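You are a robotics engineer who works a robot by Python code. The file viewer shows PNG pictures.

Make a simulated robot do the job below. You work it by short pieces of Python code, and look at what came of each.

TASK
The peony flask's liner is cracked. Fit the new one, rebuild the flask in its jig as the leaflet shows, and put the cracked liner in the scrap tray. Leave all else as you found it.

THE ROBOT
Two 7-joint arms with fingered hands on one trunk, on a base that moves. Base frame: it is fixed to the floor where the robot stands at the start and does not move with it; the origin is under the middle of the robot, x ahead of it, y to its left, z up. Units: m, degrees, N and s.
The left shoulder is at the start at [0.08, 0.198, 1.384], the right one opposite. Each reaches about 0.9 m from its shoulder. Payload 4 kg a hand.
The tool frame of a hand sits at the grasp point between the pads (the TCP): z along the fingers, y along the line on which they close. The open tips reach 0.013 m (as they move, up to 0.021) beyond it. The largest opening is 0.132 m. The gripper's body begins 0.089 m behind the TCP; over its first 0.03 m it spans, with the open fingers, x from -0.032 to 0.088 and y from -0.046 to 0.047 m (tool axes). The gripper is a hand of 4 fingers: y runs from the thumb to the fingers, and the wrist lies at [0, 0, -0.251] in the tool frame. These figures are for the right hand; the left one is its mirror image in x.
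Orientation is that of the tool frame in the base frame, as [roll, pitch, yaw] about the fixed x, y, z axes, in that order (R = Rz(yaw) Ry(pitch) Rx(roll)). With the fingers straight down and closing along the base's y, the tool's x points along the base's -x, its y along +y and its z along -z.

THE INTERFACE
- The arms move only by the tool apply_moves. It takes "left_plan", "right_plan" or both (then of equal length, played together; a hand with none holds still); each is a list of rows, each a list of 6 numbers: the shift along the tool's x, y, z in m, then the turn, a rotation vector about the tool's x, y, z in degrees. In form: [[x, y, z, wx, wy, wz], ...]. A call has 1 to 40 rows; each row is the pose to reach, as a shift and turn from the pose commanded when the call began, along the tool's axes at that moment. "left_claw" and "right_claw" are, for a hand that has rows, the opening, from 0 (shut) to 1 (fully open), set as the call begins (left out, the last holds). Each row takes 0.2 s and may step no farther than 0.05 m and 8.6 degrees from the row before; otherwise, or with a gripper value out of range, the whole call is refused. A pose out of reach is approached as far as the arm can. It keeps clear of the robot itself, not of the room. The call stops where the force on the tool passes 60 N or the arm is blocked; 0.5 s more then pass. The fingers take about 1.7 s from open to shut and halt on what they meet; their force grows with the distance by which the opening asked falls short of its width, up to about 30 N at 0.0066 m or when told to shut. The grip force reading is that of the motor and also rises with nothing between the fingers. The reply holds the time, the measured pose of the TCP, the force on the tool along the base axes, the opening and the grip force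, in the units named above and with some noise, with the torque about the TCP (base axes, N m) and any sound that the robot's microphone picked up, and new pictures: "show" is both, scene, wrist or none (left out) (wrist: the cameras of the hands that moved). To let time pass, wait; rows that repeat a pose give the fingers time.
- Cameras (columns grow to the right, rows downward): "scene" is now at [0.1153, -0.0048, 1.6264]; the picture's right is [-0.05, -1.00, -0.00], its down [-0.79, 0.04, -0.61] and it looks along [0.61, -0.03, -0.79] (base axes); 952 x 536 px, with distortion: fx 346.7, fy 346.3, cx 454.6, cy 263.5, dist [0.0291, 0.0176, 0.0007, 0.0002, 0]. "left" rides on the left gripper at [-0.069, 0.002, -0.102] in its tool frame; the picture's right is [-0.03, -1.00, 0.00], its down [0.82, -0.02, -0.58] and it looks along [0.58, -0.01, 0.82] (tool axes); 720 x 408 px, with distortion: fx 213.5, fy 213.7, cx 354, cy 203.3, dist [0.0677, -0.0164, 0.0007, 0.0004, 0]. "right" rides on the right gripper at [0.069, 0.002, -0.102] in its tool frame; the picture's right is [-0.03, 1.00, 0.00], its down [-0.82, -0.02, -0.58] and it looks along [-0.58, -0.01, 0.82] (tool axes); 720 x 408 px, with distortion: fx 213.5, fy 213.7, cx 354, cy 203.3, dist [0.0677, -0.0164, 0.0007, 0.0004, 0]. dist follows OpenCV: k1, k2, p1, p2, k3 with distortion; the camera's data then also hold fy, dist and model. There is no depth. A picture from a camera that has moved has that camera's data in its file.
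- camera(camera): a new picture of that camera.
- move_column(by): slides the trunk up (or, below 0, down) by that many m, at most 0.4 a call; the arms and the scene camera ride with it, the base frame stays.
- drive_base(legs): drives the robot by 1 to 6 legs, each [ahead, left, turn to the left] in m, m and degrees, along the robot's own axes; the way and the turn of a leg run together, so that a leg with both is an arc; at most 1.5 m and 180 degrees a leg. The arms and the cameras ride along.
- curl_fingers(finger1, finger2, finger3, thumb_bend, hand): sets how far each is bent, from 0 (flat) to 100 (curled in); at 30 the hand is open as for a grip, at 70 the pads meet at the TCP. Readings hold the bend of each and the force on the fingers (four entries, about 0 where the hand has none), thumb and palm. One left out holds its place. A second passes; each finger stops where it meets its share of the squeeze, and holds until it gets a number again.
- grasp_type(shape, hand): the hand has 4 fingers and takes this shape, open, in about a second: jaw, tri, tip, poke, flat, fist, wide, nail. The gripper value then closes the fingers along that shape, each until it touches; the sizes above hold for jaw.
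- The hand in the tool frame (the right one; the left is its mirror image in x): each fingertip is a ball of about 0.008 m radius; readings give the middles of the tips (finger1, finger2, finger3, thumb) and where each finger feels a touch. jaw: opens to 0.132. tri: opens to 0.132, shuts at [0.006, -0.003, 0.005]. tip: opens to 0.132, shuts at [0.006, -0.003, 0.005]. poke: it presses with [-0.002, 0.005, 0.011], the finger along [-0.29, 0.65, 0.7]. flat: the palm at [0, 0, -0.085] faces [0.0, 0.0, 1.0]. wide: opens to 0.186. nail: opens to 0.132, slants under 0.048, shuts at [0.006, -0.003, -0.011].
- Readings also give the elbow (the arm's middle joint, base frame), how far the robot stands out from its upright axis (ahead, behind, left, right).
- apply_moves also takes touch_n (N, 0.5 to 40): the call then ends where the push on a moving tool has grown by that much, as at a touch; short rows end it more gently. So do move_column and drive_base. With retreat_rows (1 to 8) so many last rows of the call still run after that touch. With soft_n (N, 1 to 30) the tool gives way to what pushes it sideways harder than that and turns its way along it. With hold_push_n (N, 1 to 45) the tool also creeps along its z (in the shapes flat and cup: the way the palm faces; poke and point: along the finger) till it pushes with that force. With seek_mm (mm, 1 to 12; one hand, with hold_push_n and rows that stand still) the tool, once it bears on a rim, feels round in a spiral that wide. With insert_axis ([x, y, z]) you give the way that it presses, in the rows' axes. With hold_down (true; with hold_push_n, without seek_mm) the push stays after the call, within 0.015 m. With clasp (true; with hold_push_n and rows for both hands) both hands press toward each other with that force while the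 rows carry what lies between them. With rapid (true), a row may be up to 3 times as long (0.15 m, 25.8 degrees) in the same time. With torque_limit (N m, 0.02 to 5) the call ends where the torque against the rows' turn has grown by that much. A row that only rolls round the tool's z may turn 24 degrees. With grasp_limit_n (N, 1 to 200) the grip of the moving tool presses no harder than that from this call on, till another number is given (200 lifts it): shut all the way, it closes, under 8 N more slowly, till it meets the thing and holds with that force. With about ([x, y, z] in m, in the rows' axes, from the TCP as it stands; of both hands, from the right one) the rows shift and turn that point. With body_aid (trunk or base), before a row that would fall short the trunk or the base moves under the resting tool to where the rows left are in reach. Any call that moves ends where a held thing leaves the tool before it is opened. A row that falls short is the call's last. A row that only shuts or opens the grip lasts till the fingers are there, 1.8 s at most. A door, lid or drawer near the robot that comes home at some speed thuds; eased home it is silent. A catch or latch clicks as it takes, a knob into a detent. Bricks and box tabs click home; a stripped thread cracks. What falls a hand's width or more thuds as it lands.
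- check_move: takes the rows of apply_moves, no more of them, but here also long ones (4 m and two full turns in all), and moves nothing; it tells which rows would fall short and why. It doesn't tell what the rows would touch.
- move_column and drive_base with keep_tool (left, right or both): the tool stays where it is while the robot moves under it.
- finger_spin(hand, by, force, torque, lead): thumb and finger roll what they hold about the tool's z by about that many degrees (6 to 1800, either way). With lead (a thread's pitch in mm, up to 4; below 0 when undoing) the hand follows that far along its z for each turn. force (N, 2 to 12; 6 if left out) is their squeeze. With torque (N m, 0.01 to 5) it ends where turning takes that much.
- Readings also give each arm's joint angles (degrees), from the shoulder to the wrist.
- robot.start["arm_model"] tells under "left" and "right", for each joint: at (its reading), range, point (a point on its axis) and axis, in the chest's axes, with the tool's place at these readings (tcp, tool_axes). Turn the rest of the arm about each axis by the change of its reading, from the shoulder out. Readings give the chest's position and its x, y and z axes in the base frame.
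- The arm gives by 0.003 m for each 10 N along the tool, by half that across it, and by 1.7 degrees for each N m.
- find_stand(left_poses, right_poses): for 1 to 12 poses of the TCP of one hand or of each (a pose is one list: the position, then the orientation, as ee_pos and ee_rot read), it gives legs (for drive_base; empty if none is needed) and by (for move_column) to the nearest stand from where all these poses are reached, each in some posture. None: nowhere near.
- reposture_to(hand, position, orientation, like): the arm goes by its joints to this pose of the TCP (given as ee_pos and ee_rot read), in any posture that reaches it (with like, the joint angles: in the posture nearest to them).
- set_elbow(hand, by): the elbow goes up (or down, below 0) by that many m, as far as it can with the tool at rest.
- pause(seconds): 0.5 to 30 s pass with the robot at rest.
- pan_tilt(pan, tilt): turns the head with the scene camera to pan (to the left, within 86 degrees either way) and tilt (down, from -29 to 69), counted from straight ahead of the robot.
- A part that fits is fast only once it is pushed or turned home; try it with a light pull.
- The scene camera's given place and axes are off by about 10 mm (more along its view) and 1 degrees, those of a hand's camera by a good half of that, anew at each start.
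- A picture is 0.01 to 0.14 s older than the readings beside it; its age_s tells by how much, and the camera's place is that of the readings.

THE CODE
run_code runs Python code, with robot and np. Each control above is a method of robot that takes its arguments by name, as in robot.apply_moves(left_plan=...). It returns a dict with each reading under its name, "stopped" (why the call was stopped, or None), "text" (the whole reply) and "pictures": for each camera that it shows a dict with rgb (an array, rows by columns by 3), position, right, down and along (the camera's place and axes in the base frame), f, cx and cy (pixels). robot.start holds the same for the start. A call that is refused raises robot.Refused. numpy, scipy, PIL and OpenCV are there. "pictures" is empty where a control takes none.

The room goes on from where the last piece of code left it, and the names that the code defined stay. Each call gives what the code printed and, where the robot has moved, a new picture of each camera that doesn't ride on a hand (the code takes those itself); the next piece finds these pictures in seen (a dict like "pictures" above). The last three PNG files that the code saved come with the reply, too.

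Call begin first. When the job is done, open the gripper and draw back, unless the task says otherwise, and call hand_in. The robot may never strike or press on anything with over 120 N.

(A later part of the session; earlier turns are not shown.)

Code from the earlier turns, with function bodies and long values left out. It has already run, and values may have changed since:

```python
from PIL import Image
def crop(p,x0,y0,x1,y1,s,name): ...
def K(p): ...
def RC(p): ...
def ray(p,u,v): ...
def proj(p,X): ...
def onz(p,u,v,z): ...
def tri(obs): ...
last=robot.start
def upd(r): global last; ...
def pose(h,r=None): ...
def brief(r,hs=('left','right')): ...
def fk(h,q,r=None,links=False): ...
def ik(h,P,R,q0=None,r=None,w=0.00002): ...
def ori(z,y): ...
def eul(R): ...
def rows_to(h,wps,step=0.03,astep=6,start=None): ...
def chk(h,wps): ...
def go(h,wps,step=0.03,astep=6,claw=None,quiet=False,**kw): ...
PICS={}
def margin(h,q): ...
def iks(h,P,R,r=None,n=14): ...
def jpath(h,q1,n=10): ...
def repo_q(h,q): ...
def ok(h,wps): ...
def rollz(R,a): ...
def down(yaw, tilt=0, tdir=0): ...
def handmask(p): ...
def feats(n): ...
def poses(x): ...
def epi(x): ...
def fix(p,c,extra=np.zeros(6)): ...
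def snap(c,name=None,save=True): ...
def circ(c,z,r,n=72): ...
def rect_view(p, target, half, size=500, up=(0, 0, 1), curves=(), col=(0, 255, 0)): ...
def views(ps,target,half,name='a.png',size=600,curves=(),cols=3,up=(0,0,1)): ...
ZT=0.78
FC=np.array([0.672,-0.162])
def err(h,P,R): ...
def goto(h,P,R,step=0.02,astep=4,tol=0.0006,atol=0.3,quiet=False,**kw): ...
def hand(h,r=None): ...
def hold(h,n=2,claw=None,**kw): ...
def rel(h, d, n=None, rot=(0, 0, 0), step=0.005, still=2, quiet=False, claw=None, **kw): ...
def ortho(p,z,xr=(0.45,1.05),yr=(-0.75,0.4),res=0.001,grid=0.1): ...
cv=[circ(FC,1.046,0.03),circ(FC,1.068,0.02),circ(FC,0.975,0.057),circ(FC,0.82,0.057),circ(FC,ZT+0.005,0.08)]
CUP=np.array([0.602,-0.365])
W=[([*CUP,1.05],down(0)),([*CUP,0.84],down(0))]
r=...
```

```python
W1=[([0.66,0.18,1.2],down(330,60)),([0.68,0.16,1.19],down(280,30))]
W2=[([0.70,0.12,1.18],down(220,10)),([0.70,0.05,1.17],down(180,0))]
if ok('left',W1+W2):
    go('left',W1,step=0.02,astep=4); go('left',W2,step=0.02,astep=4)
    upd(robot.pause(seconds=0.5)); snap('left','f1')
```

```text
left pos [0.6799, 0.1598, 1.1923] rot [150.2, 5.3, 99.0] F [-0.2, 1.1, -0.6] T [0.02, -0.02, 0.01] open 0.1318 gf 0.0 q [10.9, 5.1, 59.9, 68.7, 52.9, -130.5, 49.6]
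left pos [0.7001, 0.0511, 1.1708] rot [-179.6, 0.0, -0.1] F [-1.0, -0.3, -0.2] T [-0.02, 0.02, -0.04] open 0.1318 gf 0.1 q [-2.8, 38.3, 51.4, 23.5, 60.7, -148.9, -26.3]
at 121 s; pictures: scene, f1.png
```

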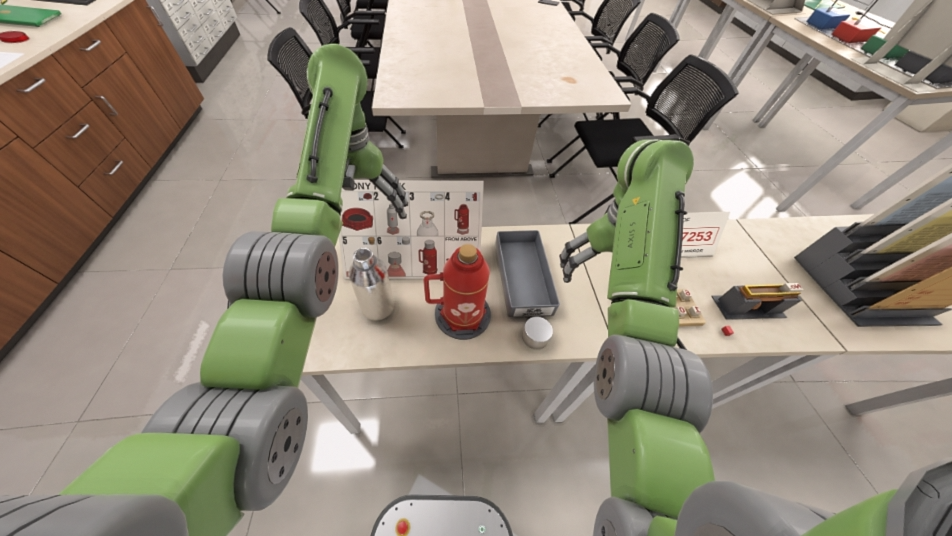

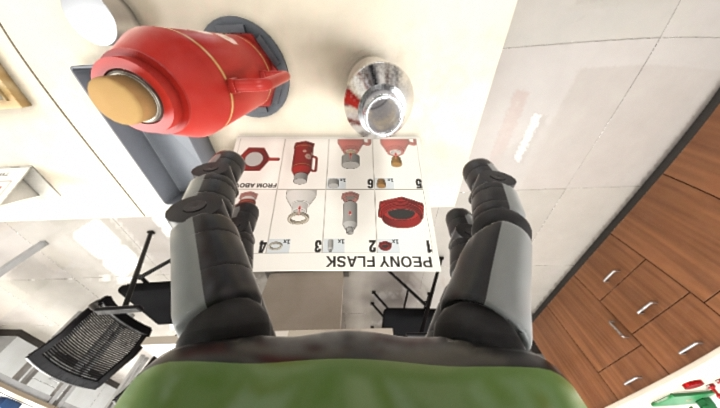

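```python
goto('left',[*FC,1.13],down(180)); upd(robot.pause(seconds=0.5)); snap('left','f2')
cv=[circ(FC,1.046,0.03),circ(FC,1.068,0.02),circ(FC,0.975,0.057)]
views(['f2','f1'],[*FC,1.04],0.07,curves=cv,size=700)
ims=[ortho(PICS[n],0.965,xr=(0.57,0.77),yr=(-0.26,0.0),res=0.0004,grid=0.02) for n in ('f2','f1','d1','c1')]
Image.fromarray(np.vstack([np.hstack(ims[:2]),np.hstack(ims[2:])])).save('b.png')
```

```text
left pos [0.6722, -0.1614, 1.1297] rot [-180.0, 0.1, 0.0] F [-0.1, -0.3, -0.9] T [0.01, 0.0, 0.03] open 0.1318 gf 0.1 q [-24.0, 43.9, 41.7, 20.3, 49.7, -134.0, -16.1]
at 125 s; pictures: scene, f2.png, a.png, b.png
```

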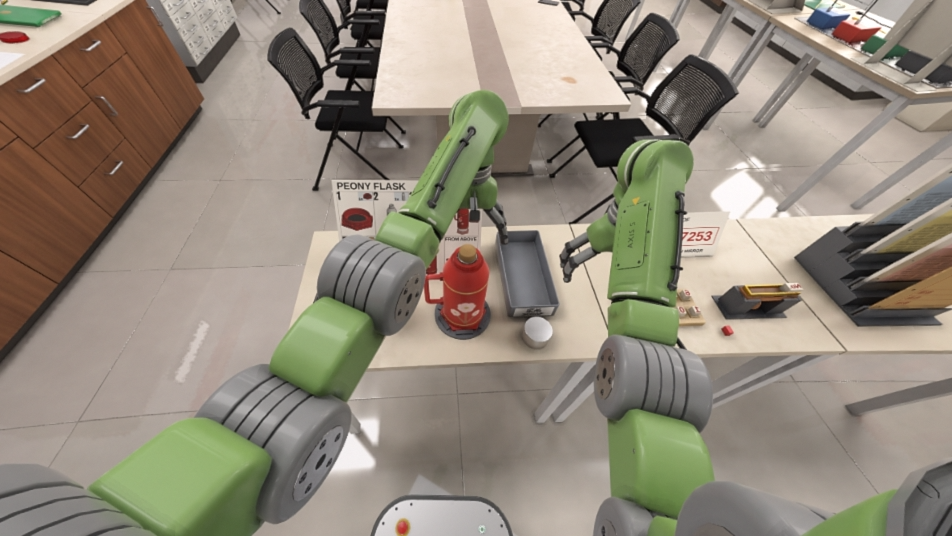

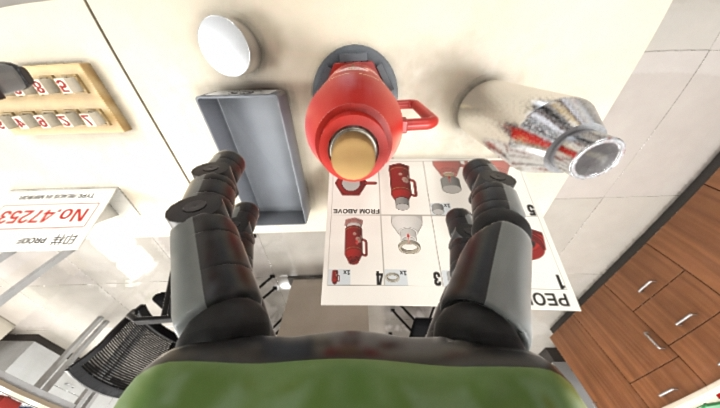

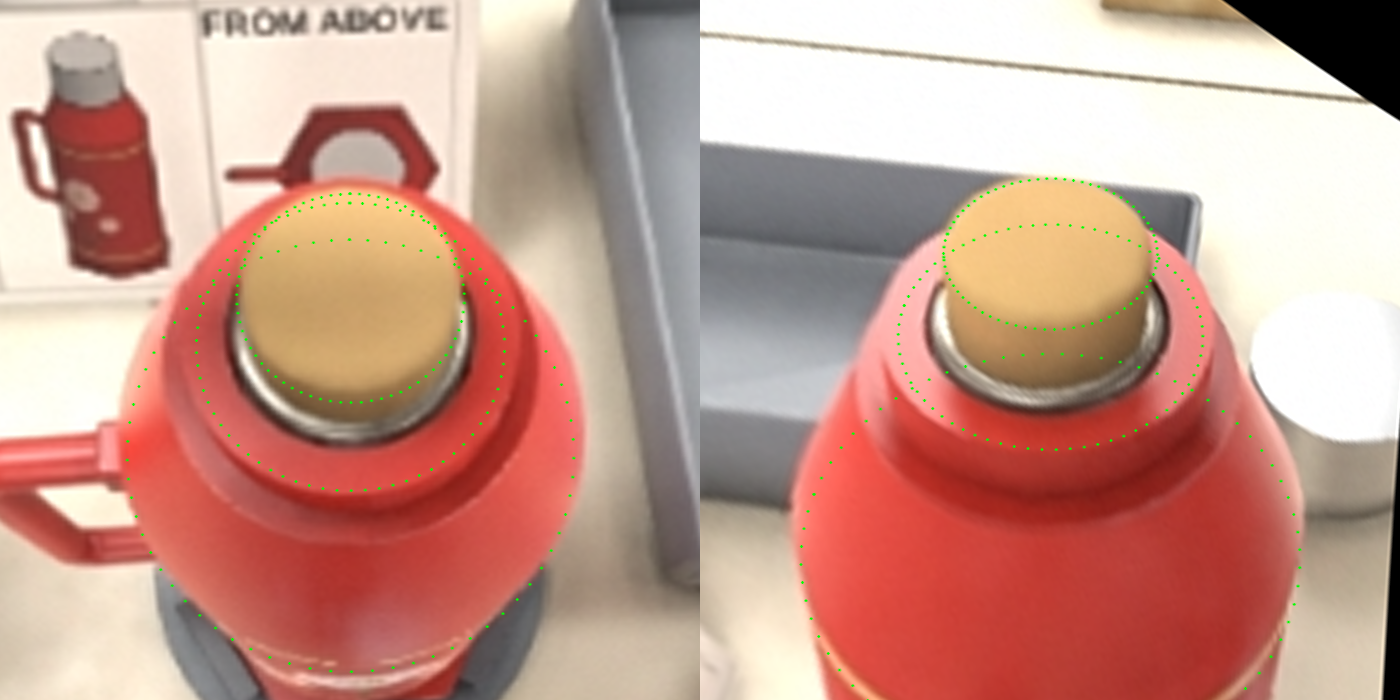

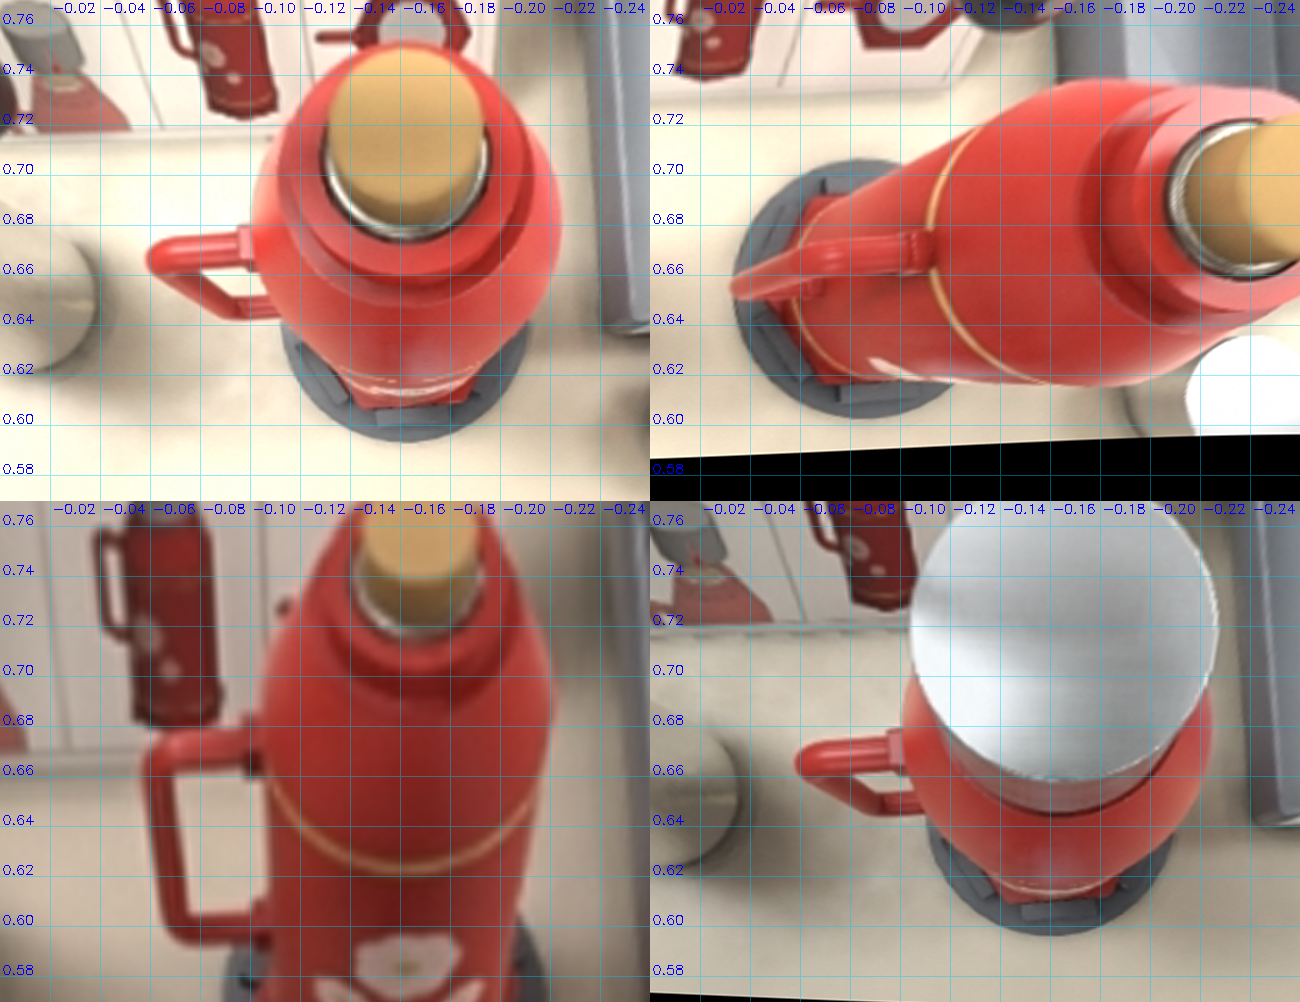

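```python
FC=np.array([0.6725,-0.162])
hold('left',5,claw=0.5)
goto('left',[*FC,1.085],down(180),step=0.01)
goto('left',[*FC,1.063],down(180),step=0.005,touch_n=4)
hold('left',10,claw=0,grasp_limit_n=16)
CORK_GRIP=pose('left')
snap('left','g1'); snap('right','g2')
```

```text
left pos [0.6722, -0.1614, 1.1298] rot [180.0, 0.1, 0.0] F [0.6, -0.3, 0.8] T [-0.02, 0.02, -0.01] open 0.0659 gf 0.0 q [-24.0, 43.9, 41.7, 20.2, 49.7, -134.0, -16.1]
  ff [0.0, 0.0, 0.0, 0.0, 0.0, 0.1] bend [50.0, 50.0, 50.0, 50.0] tips [[-0.0178, 0.0407, 0.0053], [0.0183, 0.0405, 0.0055], [0.0183, -0.0408, 0.005], [-0.0178, -0.0413, 0.0047]]
   ["left joints allow a turn about the tool's z of: [170.0, -190.0]"]
left pos [0.6712, -0.1611, 1.0865] rot [179.9, -0.1, -0.2] F [0.5, -0.7, -0.5] T [-0.04, 0.02, 0.0] open 0.0659 gf 0.1 q [-23.9, 41.3, 37.3, 24.5, 46.3, -128.9, -19.8]
left pos [0.6724, -0.1625, 1.0637] rot [-179.9, 0.1, 0.1] F [0.4, 0.3, -0.1] T [-0.02, 0.0, 0.01] open 0.0659 gf 0.1 q [-24.0, 42.2, 33.2, 24.8, 43.7, -124.8, -22.0]
left pos [0.6724, -0.1625, 1.0636] rot [-179.9, 0.1, 0.1] F [0.0, -0.6, -0.2] T [0.0, 0.0, 0.0] open 0.0143 gf 16.7 q [-24.0, 42.2, 33.2, 24.8, 43.7, -124.8, -22.0]
  ff [15.6, 18.0, 20.9, 0.1, 14.9, 0.1] bend [68.0, 64.0, 64.0, 68.0] tips [[-0.018, 0.0122, 0.0037], [0.018, 0.0181, 0.0048], [0.0185, -0.0184, 0.0049], [-0.0208, -0.0062, 0.0033]]
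   ["left joints allow a turn about the tool's z of: [150.0, -200.0]"]
at 137 s; pictures: scene, g1.png, g2.png
```

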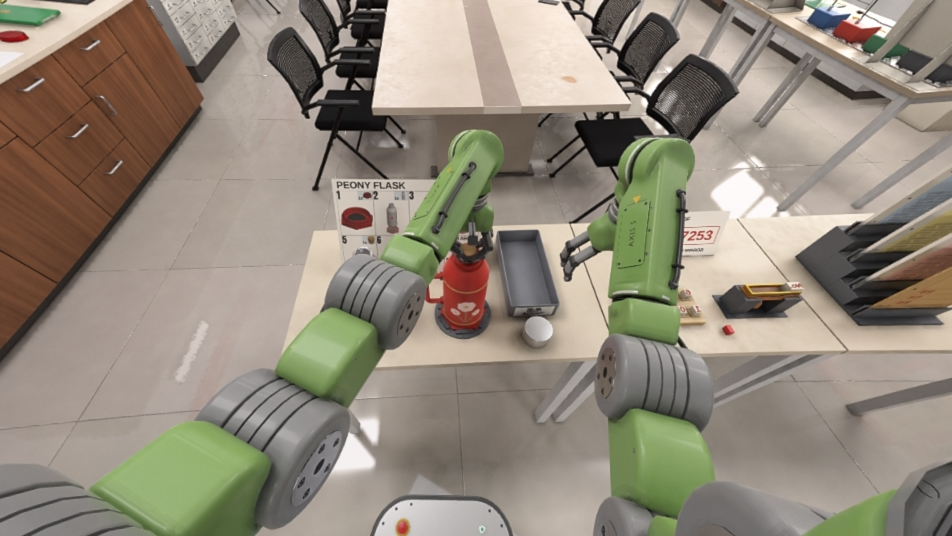

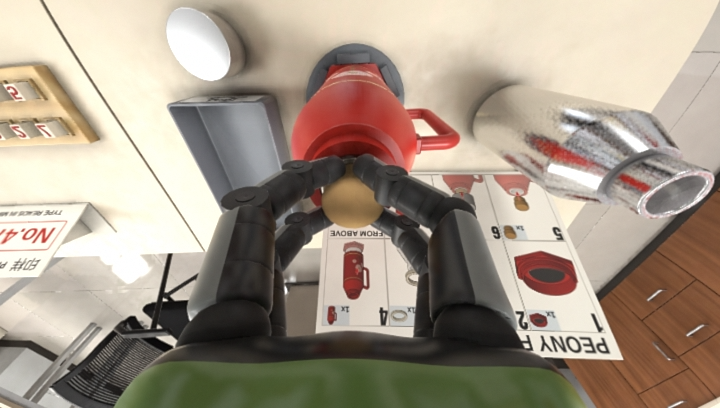

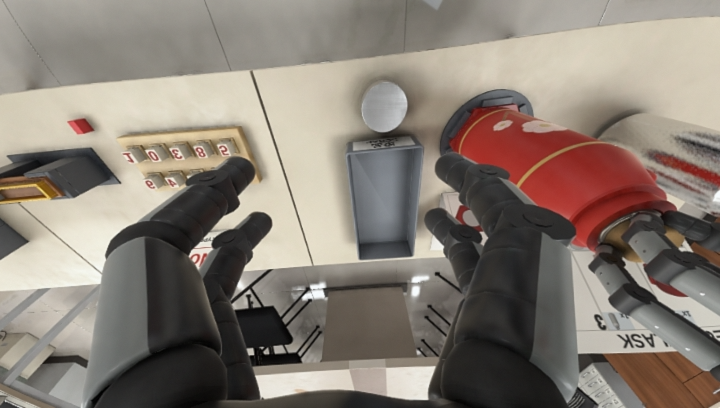

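```python
def tipfit(h,r=None):
    r=r or last; T=np.array(r[h+'_fingertips']); A=np.c_[2*T[:,:2],np.ones(4)]; b=(T[:,:2]**2).sum(1)
    s=np.linalg.lstsq(A,b,rcond=None)[0]; rad=np.sqrt(s[2]+s[0]**2+s[1]**2)
    P_,R_=pose(h,r); c=np.array([s[0],s[1],T[:,2].mean()]); print('  tip circle (tool)',c,'r',round(rad,4),'world',P_+R_.apply(c)); return c
tipfit('left')
for k in range(4):
    r=rel('left',[0,0,0.003],step=0.001,touch_n=8)
    if r['stopped'] or r['left_contact_force'][2]<-9: break
hand('left'); tipfit('left')
snap('left','g3'); snap('right','g4',save=False)
views(['g2','g4'],[*FC,0.81],0.09,size=600);
```

```text
tip circle (tool) [ 0.0025 -0.0004  0.0042] r 0.0241 world [ 0.6749 -0.1621  1.0594]
left pos [0.6724, -0.1634, 1.0674] rot [-179.9, 0.1, 0.1] F [0.6, -0.2, 1.0] T [0.01, 0.03, 0.0] open 0.0143 gf 16.3 q [-24.1, 42.4, 33.7, 24.5, 44.0, -125.3, -21.6]
left pos [0.672, -0.1632, 1.07] rot [-179.9, 0.1, 0.1] F [-0.3, 0.1, 0.9] T [0.0, -0.02, -0.02] open 0.0143 gf 16.4 q [-24.1, 42.5, 34.0, 24.3, 44.3, -125.7, -21.4]
left pos [0.6715, -0.1623, 1.0708] rot [-179.9, 0.1, 0.1] F [-0.4, 0.5, -0.2] T [0.0, 0.0, -0.02] open 0.0143 gf 16.1 q [-24.0, 42.1, 34.7, 24.4, 44.6, -126.2, -21.1]
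left pos [0.6717, -0.163, 1.0748] rot [-179.9, 0.2, 0.1] F [0.1, 0.5, 0.4] T [0.01, -0.01, 0.0] open 0.0142 gf 15.9 q [-24.1, 42.1, 35.2, 24.1, 44.9, -126.8, -20.7]
  ff [15.6, 18.1, 21.2, 0.0, 14.9, 0.1] bend [68.0, 64.0, 64.0, 68.0] tips [[-0.018, 0.0122, 0.0037], [0.018, 0.0181, 0.0048], [0.0185, -0.0184, 0.0049], [-0.0208, -0.0062, 0.0033]]
   ["left joints allow a turn about the tool's z of: [160.0, -200.0]"]
  tip circle (tool) [ 0.0025 -0.0004  0.0042] r 0.0241 world [ 0.6742 -0.1626  1.0706]
at 142 s; pictures: scene, g3.png, a.png
```

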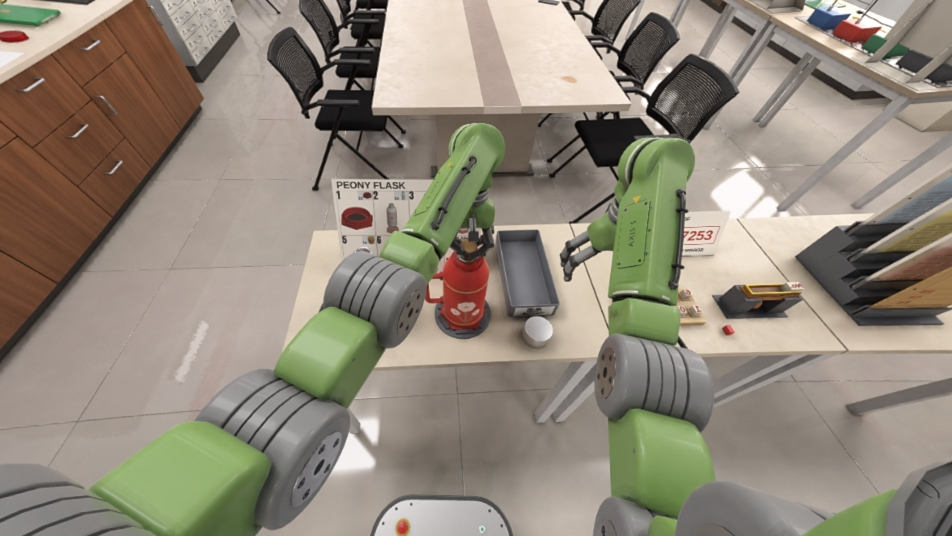

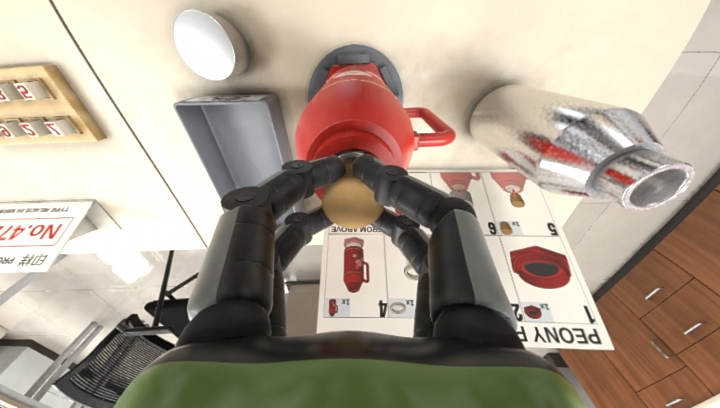

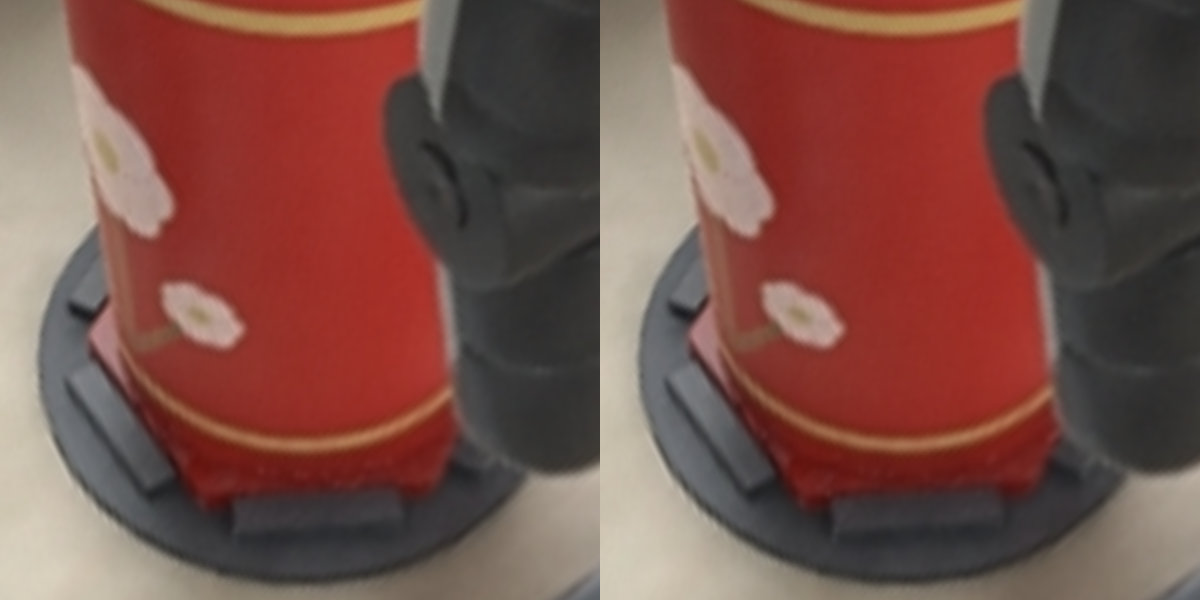

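```python
rel('left',[0,0,0.06],step=0.006)
upd(robot.pause(seconds=0.5))
snap('right','g5',save=False); snap('scene','g6',save=False); snap('left','g7')
P_,R_=pose('left'); c=P_+R_.apply([0.0025,0,0])
views(['g5','g6','g7'],[*FC,1.08],0.08,curves=[circ(c,c[2]+0.0045,0.02),circ(c,c[2]-0.035,0.015)]);
```

```text
left pos [0.6712, -0.1623, 1.1367] rot [-179.9, 0.1, 0.1] F [-0.8, 0.3, 0.0] T [-0.03, -0.01, -0.01] open 0.0142 gf 15.6 q [-24.0, 44.2, 43.2, 18.9, 50.3, -135.0, -15.4]
at 145 s; pictures: scene, g7.png, a.png
```

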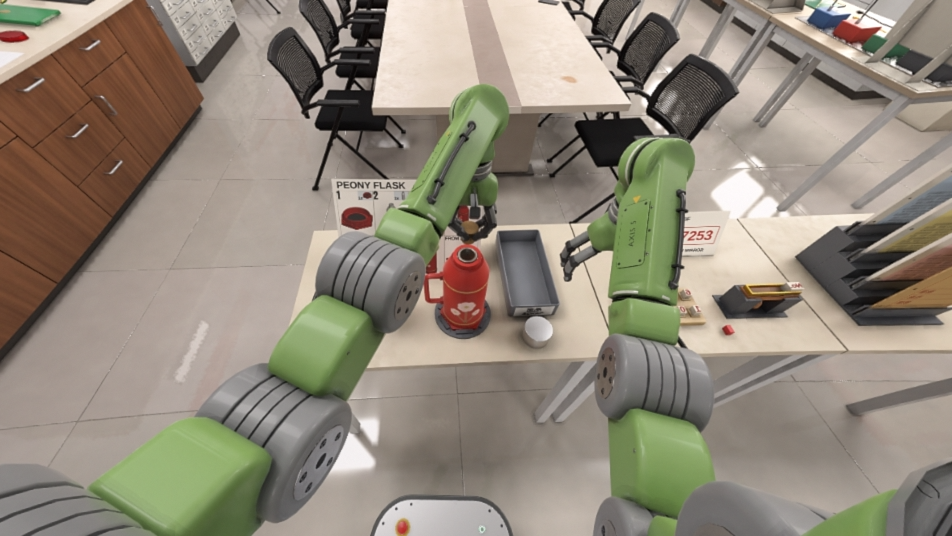

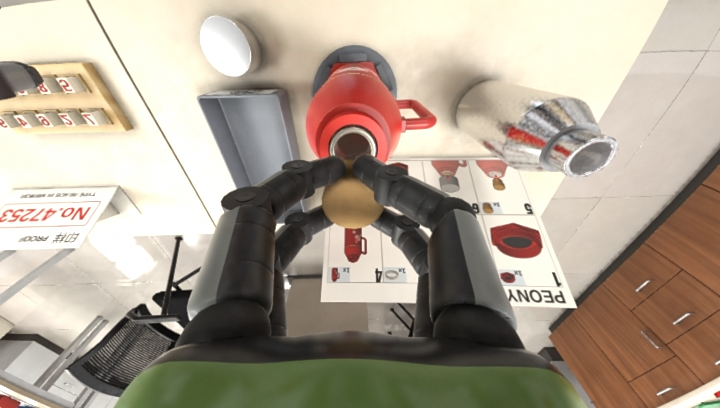

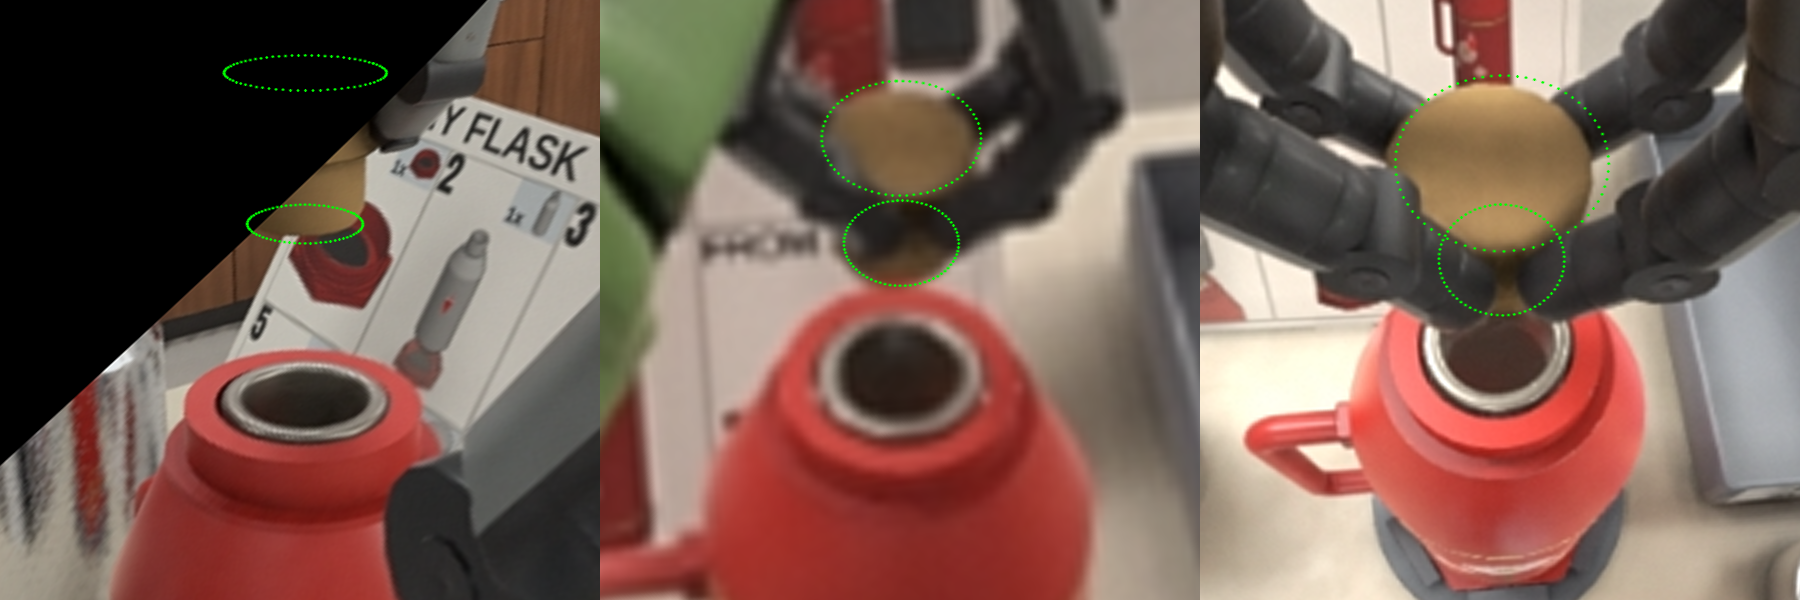

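```python
CORK=np.array([0.555,0.21])
W=[([0.62,0.10,1.135],down(180)),([*CORK,1.06],down(180)),([*CORK,0.85],down(180))]
if ok('left',W+[([*CORK,0.805],down(180))]):
    go('left',W[:2],step=0.02); goto('left',[*CORK,0.84],down(180))
    r=rel('left',[0,0,-0.035],step=0.002,touch_n=2.5)
    hold('left',3); snap('left','h1')
```

```text
left pos [0.5564, 0.2135, 1.0581] rot [179.6, -0.2, 0.0] F [-0.5, 0.6, 0.1] T [0.02, 0.0, -0.03] open 0.014 gf 15.8 q [17.6, -8.4, 77.3, 41.3, 55.9, -142.1, -51.8]
left pos [0.5542, 0.2098, 0.8406] rot [-179.7, 0.2, 0.0] F [-1.0, -0.1, 0.0] T [0.0, 0.0, -0.03] open 0.0136 gf 16.0 q [17.0, 1.4, 40.5, 41.5, 30.8, -100.4, -75.9]
STOPPED: stopped in row 15 (left hand): the force on the tool changed by as much as was asked; the commanded pose now lies on the row's line, as far along as the tool got
left pos [0.554, 0.2102, 0.8155] rot [-179.7, 0.3, 0.1] F [-0.4, 0.2, 0.1] T [0.02, 0.04, -0.03] open 0.0136 gf 16.0 q [17.0, 4.4, 35.8, 39.1, 28.4, -95.0, -78.2]
left pos [0.5535, 0.2104, 0.8169] rot [-179.7, 0.3, 0.1] F [0.3, -0.7, 0.2] T [0.01, 0.0, 0.01] open 0.0136 gf 15.8 q [17.1, 4.0, 36.2, 39.3, 28.5, -95.3, -78.1]
  ff [16.2, 18.8, 22.2, 0.0, 15.7, 0.0] bend [68.0, 64.0, 64.0, 69.0] tips [[-0.0181, 0.0119, 0.003], [0.018, 0.0181, 0.0048], [0.0185, -0.0184, 0.0049], [-0.0199, -0.0048, 0.0023]]
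   ["left joints allow a turn about the tool's z of: [90.0, -250.0]"]
at 159 s; pictures: scene, h1.png
```

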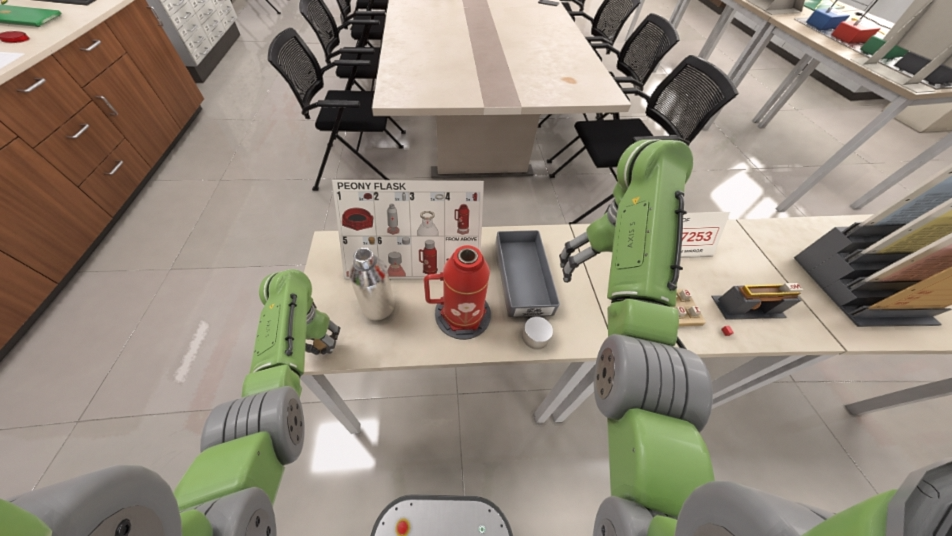

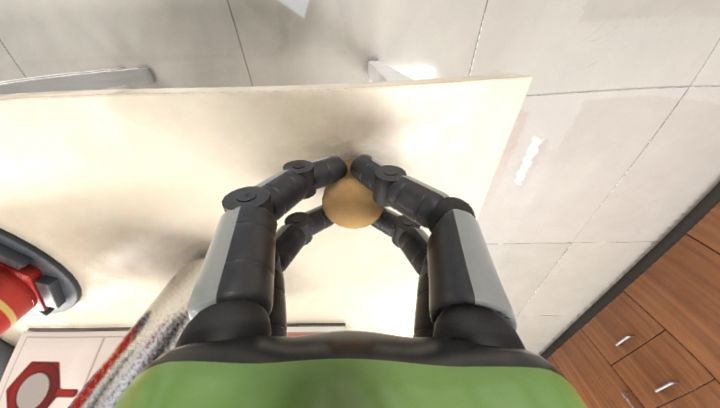

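```python
rel('left',[0,0,-0.0025],step=0.001)
CORK_POSE=pose('left'); tipfit('left')
hold('left',4,claw=0,grasp_limit_n=4)
hold('left',6,claw=0.5)
snap('left','h2')
rel('left',[0,0,0.06],step=0.008)
snap('left','h3');
```

```text
left pos [0.5558, 0.2097, 0.8152] rot [-179.7, 0.2, 0.1] F [-0.1, -0.2, 0.4] T [0.01, -0.02, -0.01] open 0.0136 gf 16.3 q [16.9, 4.5, 35.7, 39.0, 28.3, -94.8, -78.2]
  tip circle (tool) [ 0.003  -0.0001  0.0037] r 0.0238 world [0.5588 0.2098 0.8114]
left pos [0.5559, 0.2099, 0.8156] rot [-179.7, 0.2, 0.1] F [0.2, -0.6, 1.0] T [0.02, 0.01, 0.0] open 0.0141 gf 4.2 q [16.9, 4.5, 35.7, 39.0, 28.3, -94.9, -78.2]
  ff [2.8, 6.4, 8.6, 0.1, 9.6, 0.1] bend [68.0, 63.0, 63.0, 68.0] tips [[-0.0181, 0.0119, 0.003], [0.0185, 0.0186, 0.005], [0.0181, -0.0202, 0.0054], [-0.0198, -0.0081, 0.0033]]
   ["left joints allow a turn about the tool's z of: [90.0, -250.0]"]
left pos [0.5559, 0.2099, 0.8155] rot [-179.7, 0.2, 0.1] F [-0.6, 0.2, 0.7] T [-0.03, 0.02, -0.05] open 0.0661 gf 0.0 q [16.9, 4.5, 35.7, 39.0, 28.3, -94.9, -78.2]
  ff [0.0, 0.0, 0.0, 0.0, 0.0, 0.1] bend [50.0, 50.0, 50.0, 50.0] tips [[-0.0178, 0.0412, 0.0049], [0.0175, 0.0422, 0.005], [0.0182, -0.041, 0.0057], [-0.0172, -0.0406, 0.0062]]
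   ["left joints allow a turn about the tool's z of: [90.0, -250.0]"]
left pos [0.5537, 0.2096, 0.8751] rot [-179.7, 0.2, 0.0] F [0.2, -0.3, -0.7] T [-0.02, 0.01, -0.02] open 0.0661 gf 0.1 q [17.0, -2.3, 47.2, 43.8, 34.1, -107.6, -72.5]
at 165 s; pictures: scene, h2.png, h3.png
```

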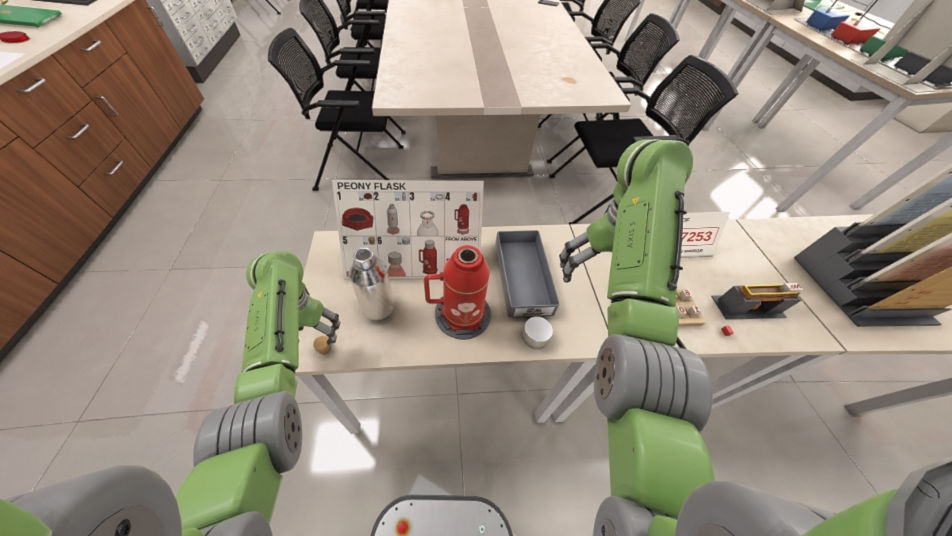

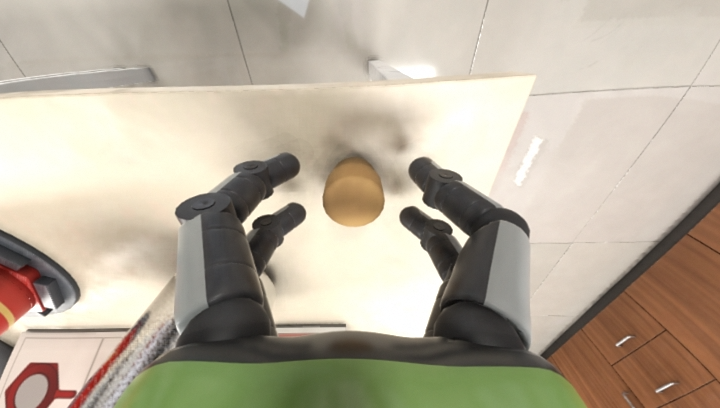

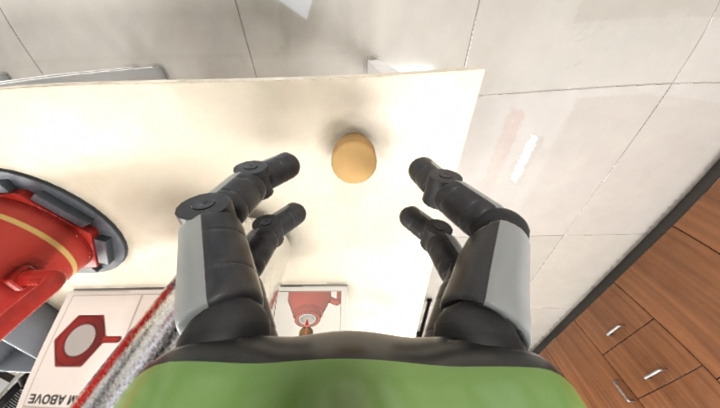

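```python
FC=np.array([0.6738,-0.162])
W=[([0.555,0.2,1.08],down(180)),([0.62,0.05,1.13],down(150)),([*FC,1.12],down(94))]
if ok('left',W+[([*FC,0.975],down(94))]):
    go('left',W[:1],step=0.02,claw=1.0); go('left',W[1:],step=0.02,astep=4)
    goto('left',[*FC,1.06],down(94))
    snap('left','i1')
    goto('left',[*FC,0.98],down(94),step=0.005,touch_n=3); hand('left')
    snap('left','i2'); snap('right','i3')
```

```text
left pos [0.5555, 0.1991, 1.0805] rot [179.9, 0.1, 0.0] F [-1.2, 1.0, 0.1] T [0.01, 0.01, -0.02] open 0.1304 gf 0.0 q [15.9, -9.8, 84.1, 36.9, 57.6, -144.5, -48.2]
left pos [0.6747, -0.1605, 1.121] rot [-179.7, 0.0, -86.3] F [-0.3, 0.0, 0.8] T [0.0, -0.04, 0.01] open 0.1304 gf 0.1 q [-23.8, 43.7, 36.9, 26.5, 50.9, -136.0, -101.3]
left pos [0.6747, -0.1619, 1.0599] rot [179.9, -0.4, -86.3] F [-0.2, -0.3, -0.9] T [0.0, 0.05, 0.01] open 0.1304 gf 0.0 q [-23.8, 43.3, 28.1, 29.5, 44.5, -125.4, -108.2]
left pos [0.6732, -0.1619, 0.979] rot [-180.0, 0.0, -86.3] F [-0.2, 0.2, 0.7] T [0.0, 0.03, -0.04] open 0.1304 gf 0.1 q [-24.0, 46.2, 15.2, 28.7, 35.2, -109.4, -116.9]
  ff [0.0, 0.1, 0.0, 0.0, 0.1, 0.0] bend [30.0, 30.0, 30.0, 31.0] tips [[-0.0179, 0.0744, 0.0046], [0.0182, 0.0744, 0.0052], [0.0175, -0.0742, 0.0051], [-0.0182, -0.074, 0.0048]]
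   ["left joints allow a turn about the tool's z of: [50.0, -290.0]"]
at 181 s; pictures: scene, i1.png, i2.png, i3.png
```

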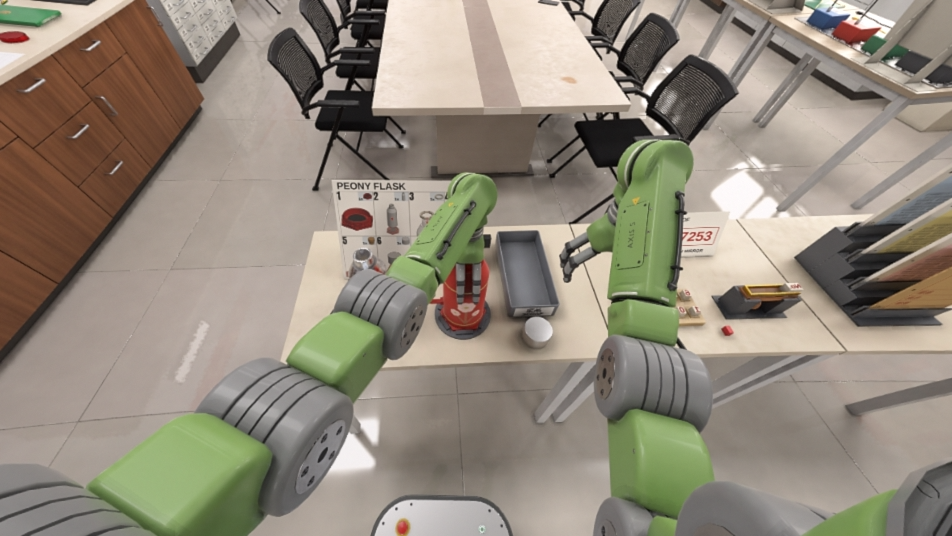

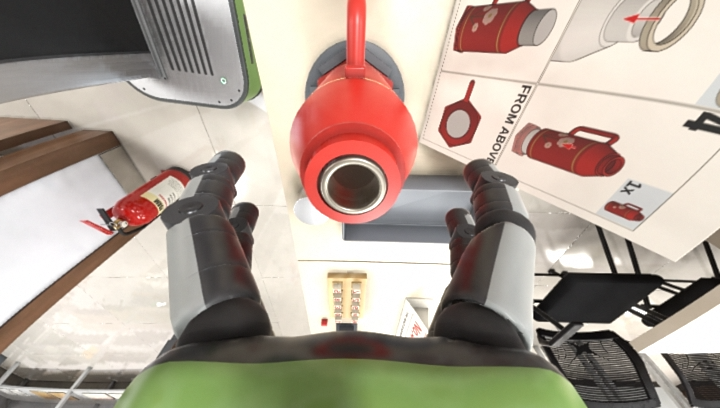

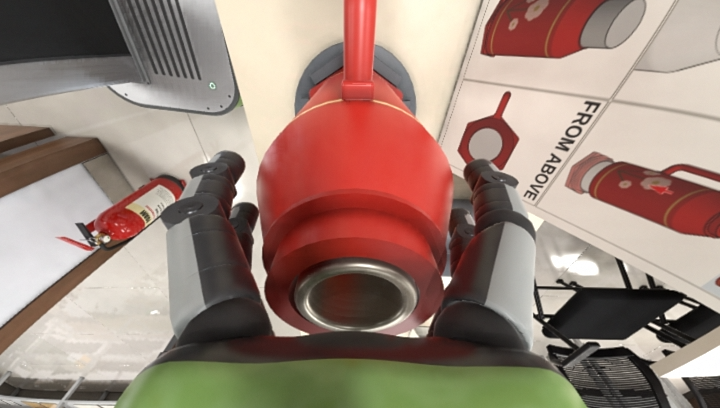

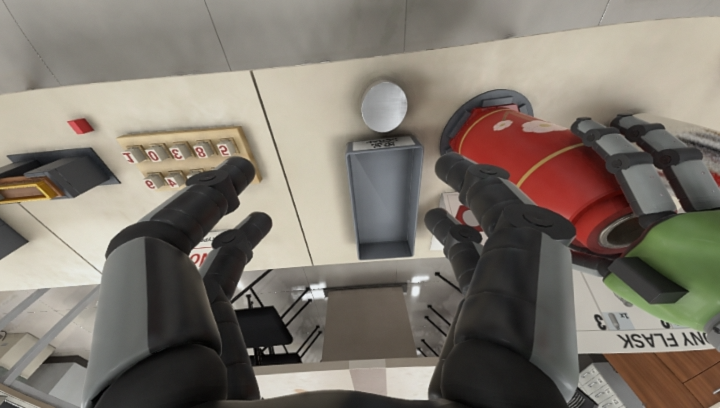

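```python
W=[([0.54,-0.40,1.05],down(30,5,45)),([0.53,-0.33,0.89],down(48,12,48))]
if ok('right',W):
    go('right',W,step=0.02,astep=4,claw=1.0)
hold('left',10,claw=0,grasp_limit_n=25); tipfit('left')
snap('right','j0'); snap('left','j0l')
views(['j0'],[*FC,0.81],0.10,size=900);
```

```text
right pos [0.5284, -0.3312, 0.8934] rot [179.8, 12.0, -132.0] F [0.3, 0.4, 0.2] T [-0.05, 0.0, 0.02] open 0.1318 gf 0.0 q [8.5, -21.8, 55.2, 60.2, 156.7, 105.5, 0.1]
left pos [0.673, -0.1619, 0.9794] rot [-179.9, 0.1, -86.3] F [-0.7, -0.1, 0.7] T [0.08, -0.04, -0.03] open 0.0994 gf 24.8 q [-24.0, 46.5, 14.9, 28.6, 35.0, -109.3, -117.0]
  ff [23.4, 23.7, 22.2, 0.1, 23.3, 0.1] bend [40.0, 40.0, 39.0, 41.0] tips [[-0.0176, 0.0571, 0.0045], [0.0179, 0.0568, 0.0048], [0.0172, -0.0592, 0.0053], [-0.0189, -0.0596, 0.0061]]
   ["left joints allow a turn about the tool's z of: [50.0, -290.0]"]
  tip circle (tool) [-0.0009 -0.0013  0.0052] r 0.0609 world [ 0.6742 -0.1609  0.9742]
at 189 s; pictures: scene, j0.png, j0l.png, a.png
```

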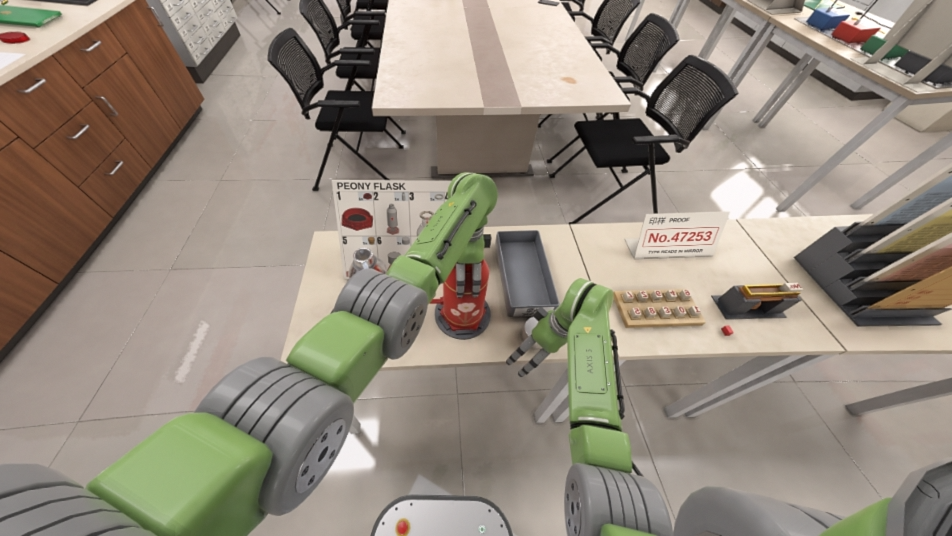

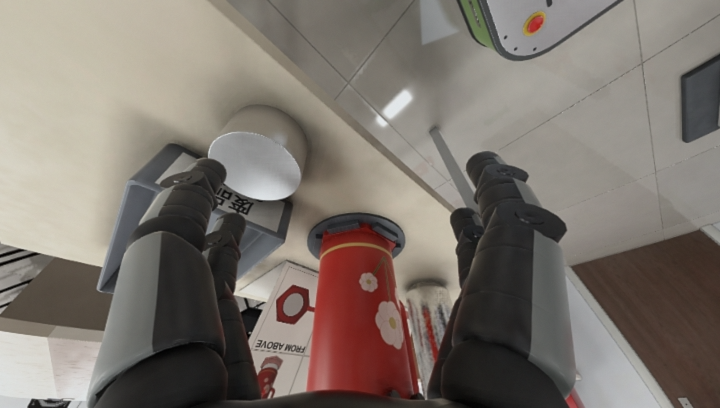

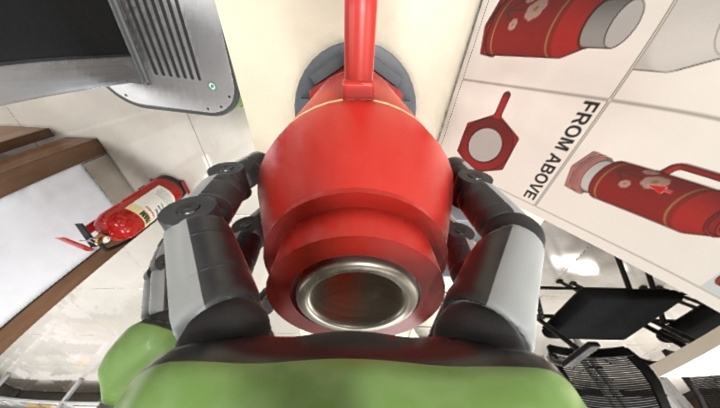

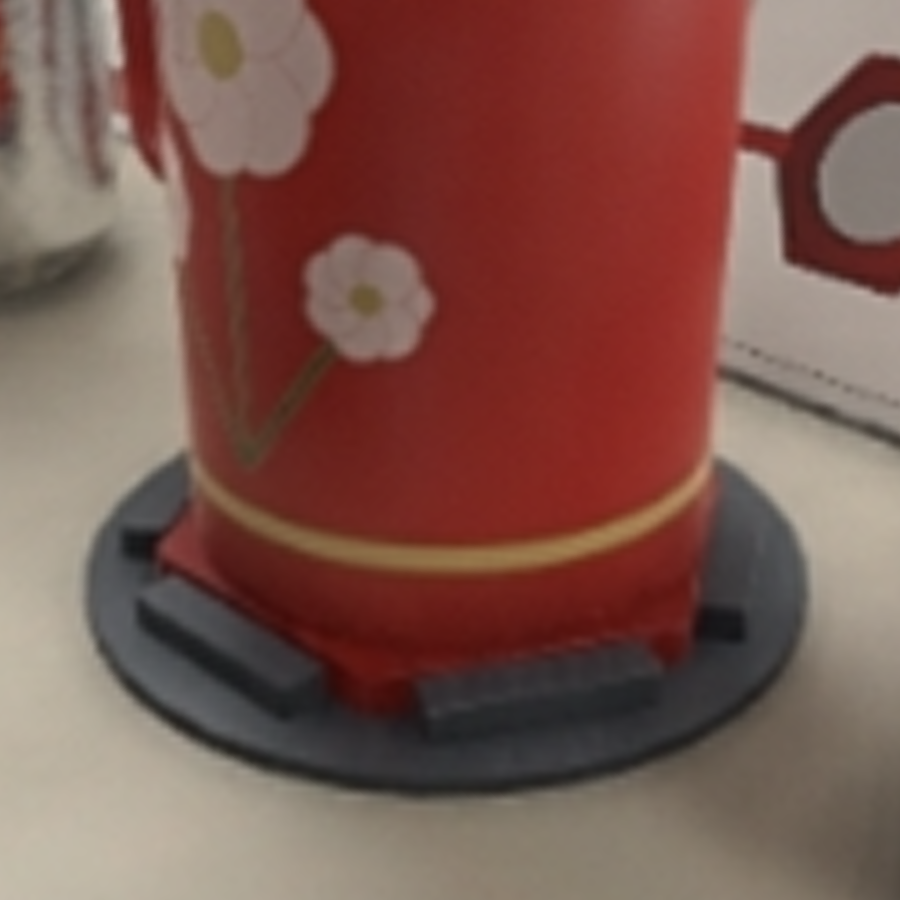

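```python
def yaw_of(h,r=None):
    _,R_=pose(h,r); y=R_.apply([0,1,0]); return (np.degrees(np.arctan2(y[1],y[0]))-90)%360
def turn(h,deg,dz=0.0,per=3,ab=(0,0,0),still=2,**kw):
    n=int(np.ceil(abs(deg)/per)); rows=[[0,0,-dz*i/n,0,0,-deg*i/n] for i in range(1,n+1)]; rows+=[rows[-1]]*still
    r=upd(robot.apply_moves(**{h+'_plan':rows},about=[float(x) for x in ab],**kw))
    snd=[l for l in r['text'].split('\n') if 'heard' in l.lower()]
    print('yaw %.1f'%yaw_of(h),'pos',r[h+'_ee_pos'],'F',r[h+'_contact_force'],'T',r[h+'_wrist_torque'],'j7',r[h+'_joint angles'][6],snd,r['stopped'] or '')
    return r
AB=np.array([-0.0009,-0.0013,0])
SHELL0=pose('left'); print(yaw_of('left'))
for k in range(6):
    r=turn('left',3,per=1,ab=AB,torque_limit=1.5)
    if r['stopped'] or abs(r['left_wrist_torque'][2])>1.8: break
hand('left')
snap('right','j1',save=False); snap('left','j1l')
views(['j0','j1'],[*FC,0.81],0.10,size=700);
```

```text
93.69982546698623
yaw 95.5 pos [0.6728, -0.1616, 0.9795] F [-2.0, 2.4, 0.5] T [0.14, -0.04, -0.57] j7 -115.1 [] 
yaw 98.5 pos [0.6729, -0.1617, 0.9795] F [-2.2, 2.2, 0.2] T [0.07, 0.01, -0.71] j7 -112.4 [] 
yaw 101.5 pos [0.6722, -0.1615, 0.9795] F [-2.1, 2.3, 0.0] T [0.07, -0.06, -0.71] j7 -109.4 [] 
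yaw 104.8 pos [0.6723, -0.1616, 0.9795] F [-2.1, 2.2, 0.2] T [0.15, -0.04, -0.63] j7 -106.3 [] 
yaw 107.7 pos [0.6723, -0.1616, 0.9795] F [-2.9, 2.3, 1.3] T [0.15, 0.02, -0.56] j7 -103.5 [] 
yaw 110.8 pos [0.6723, -0.1615, 0.9796] F [-2.7, 1.7, -0.5] T [0.07, -0.02, -0.47] j7 -100.3 [] 
  ff [24.5, 24.1, 23.2, 0.0, 23.8, 0.1] bend [40.0, 40.0, 39.0, 41.0] tips [[-0.0176, 0.0571, 0.0045], [0.0179, 0.0568, 0.0048], [0.0182, -0.0588, 0.0057], [-0.0183, -0.0591, 0.0061]]
   ["left joints allow a turn about the tool's z of: [70.0, -270.0]"]
at 195 s; pictures: scene, j1l.png, a.png
```

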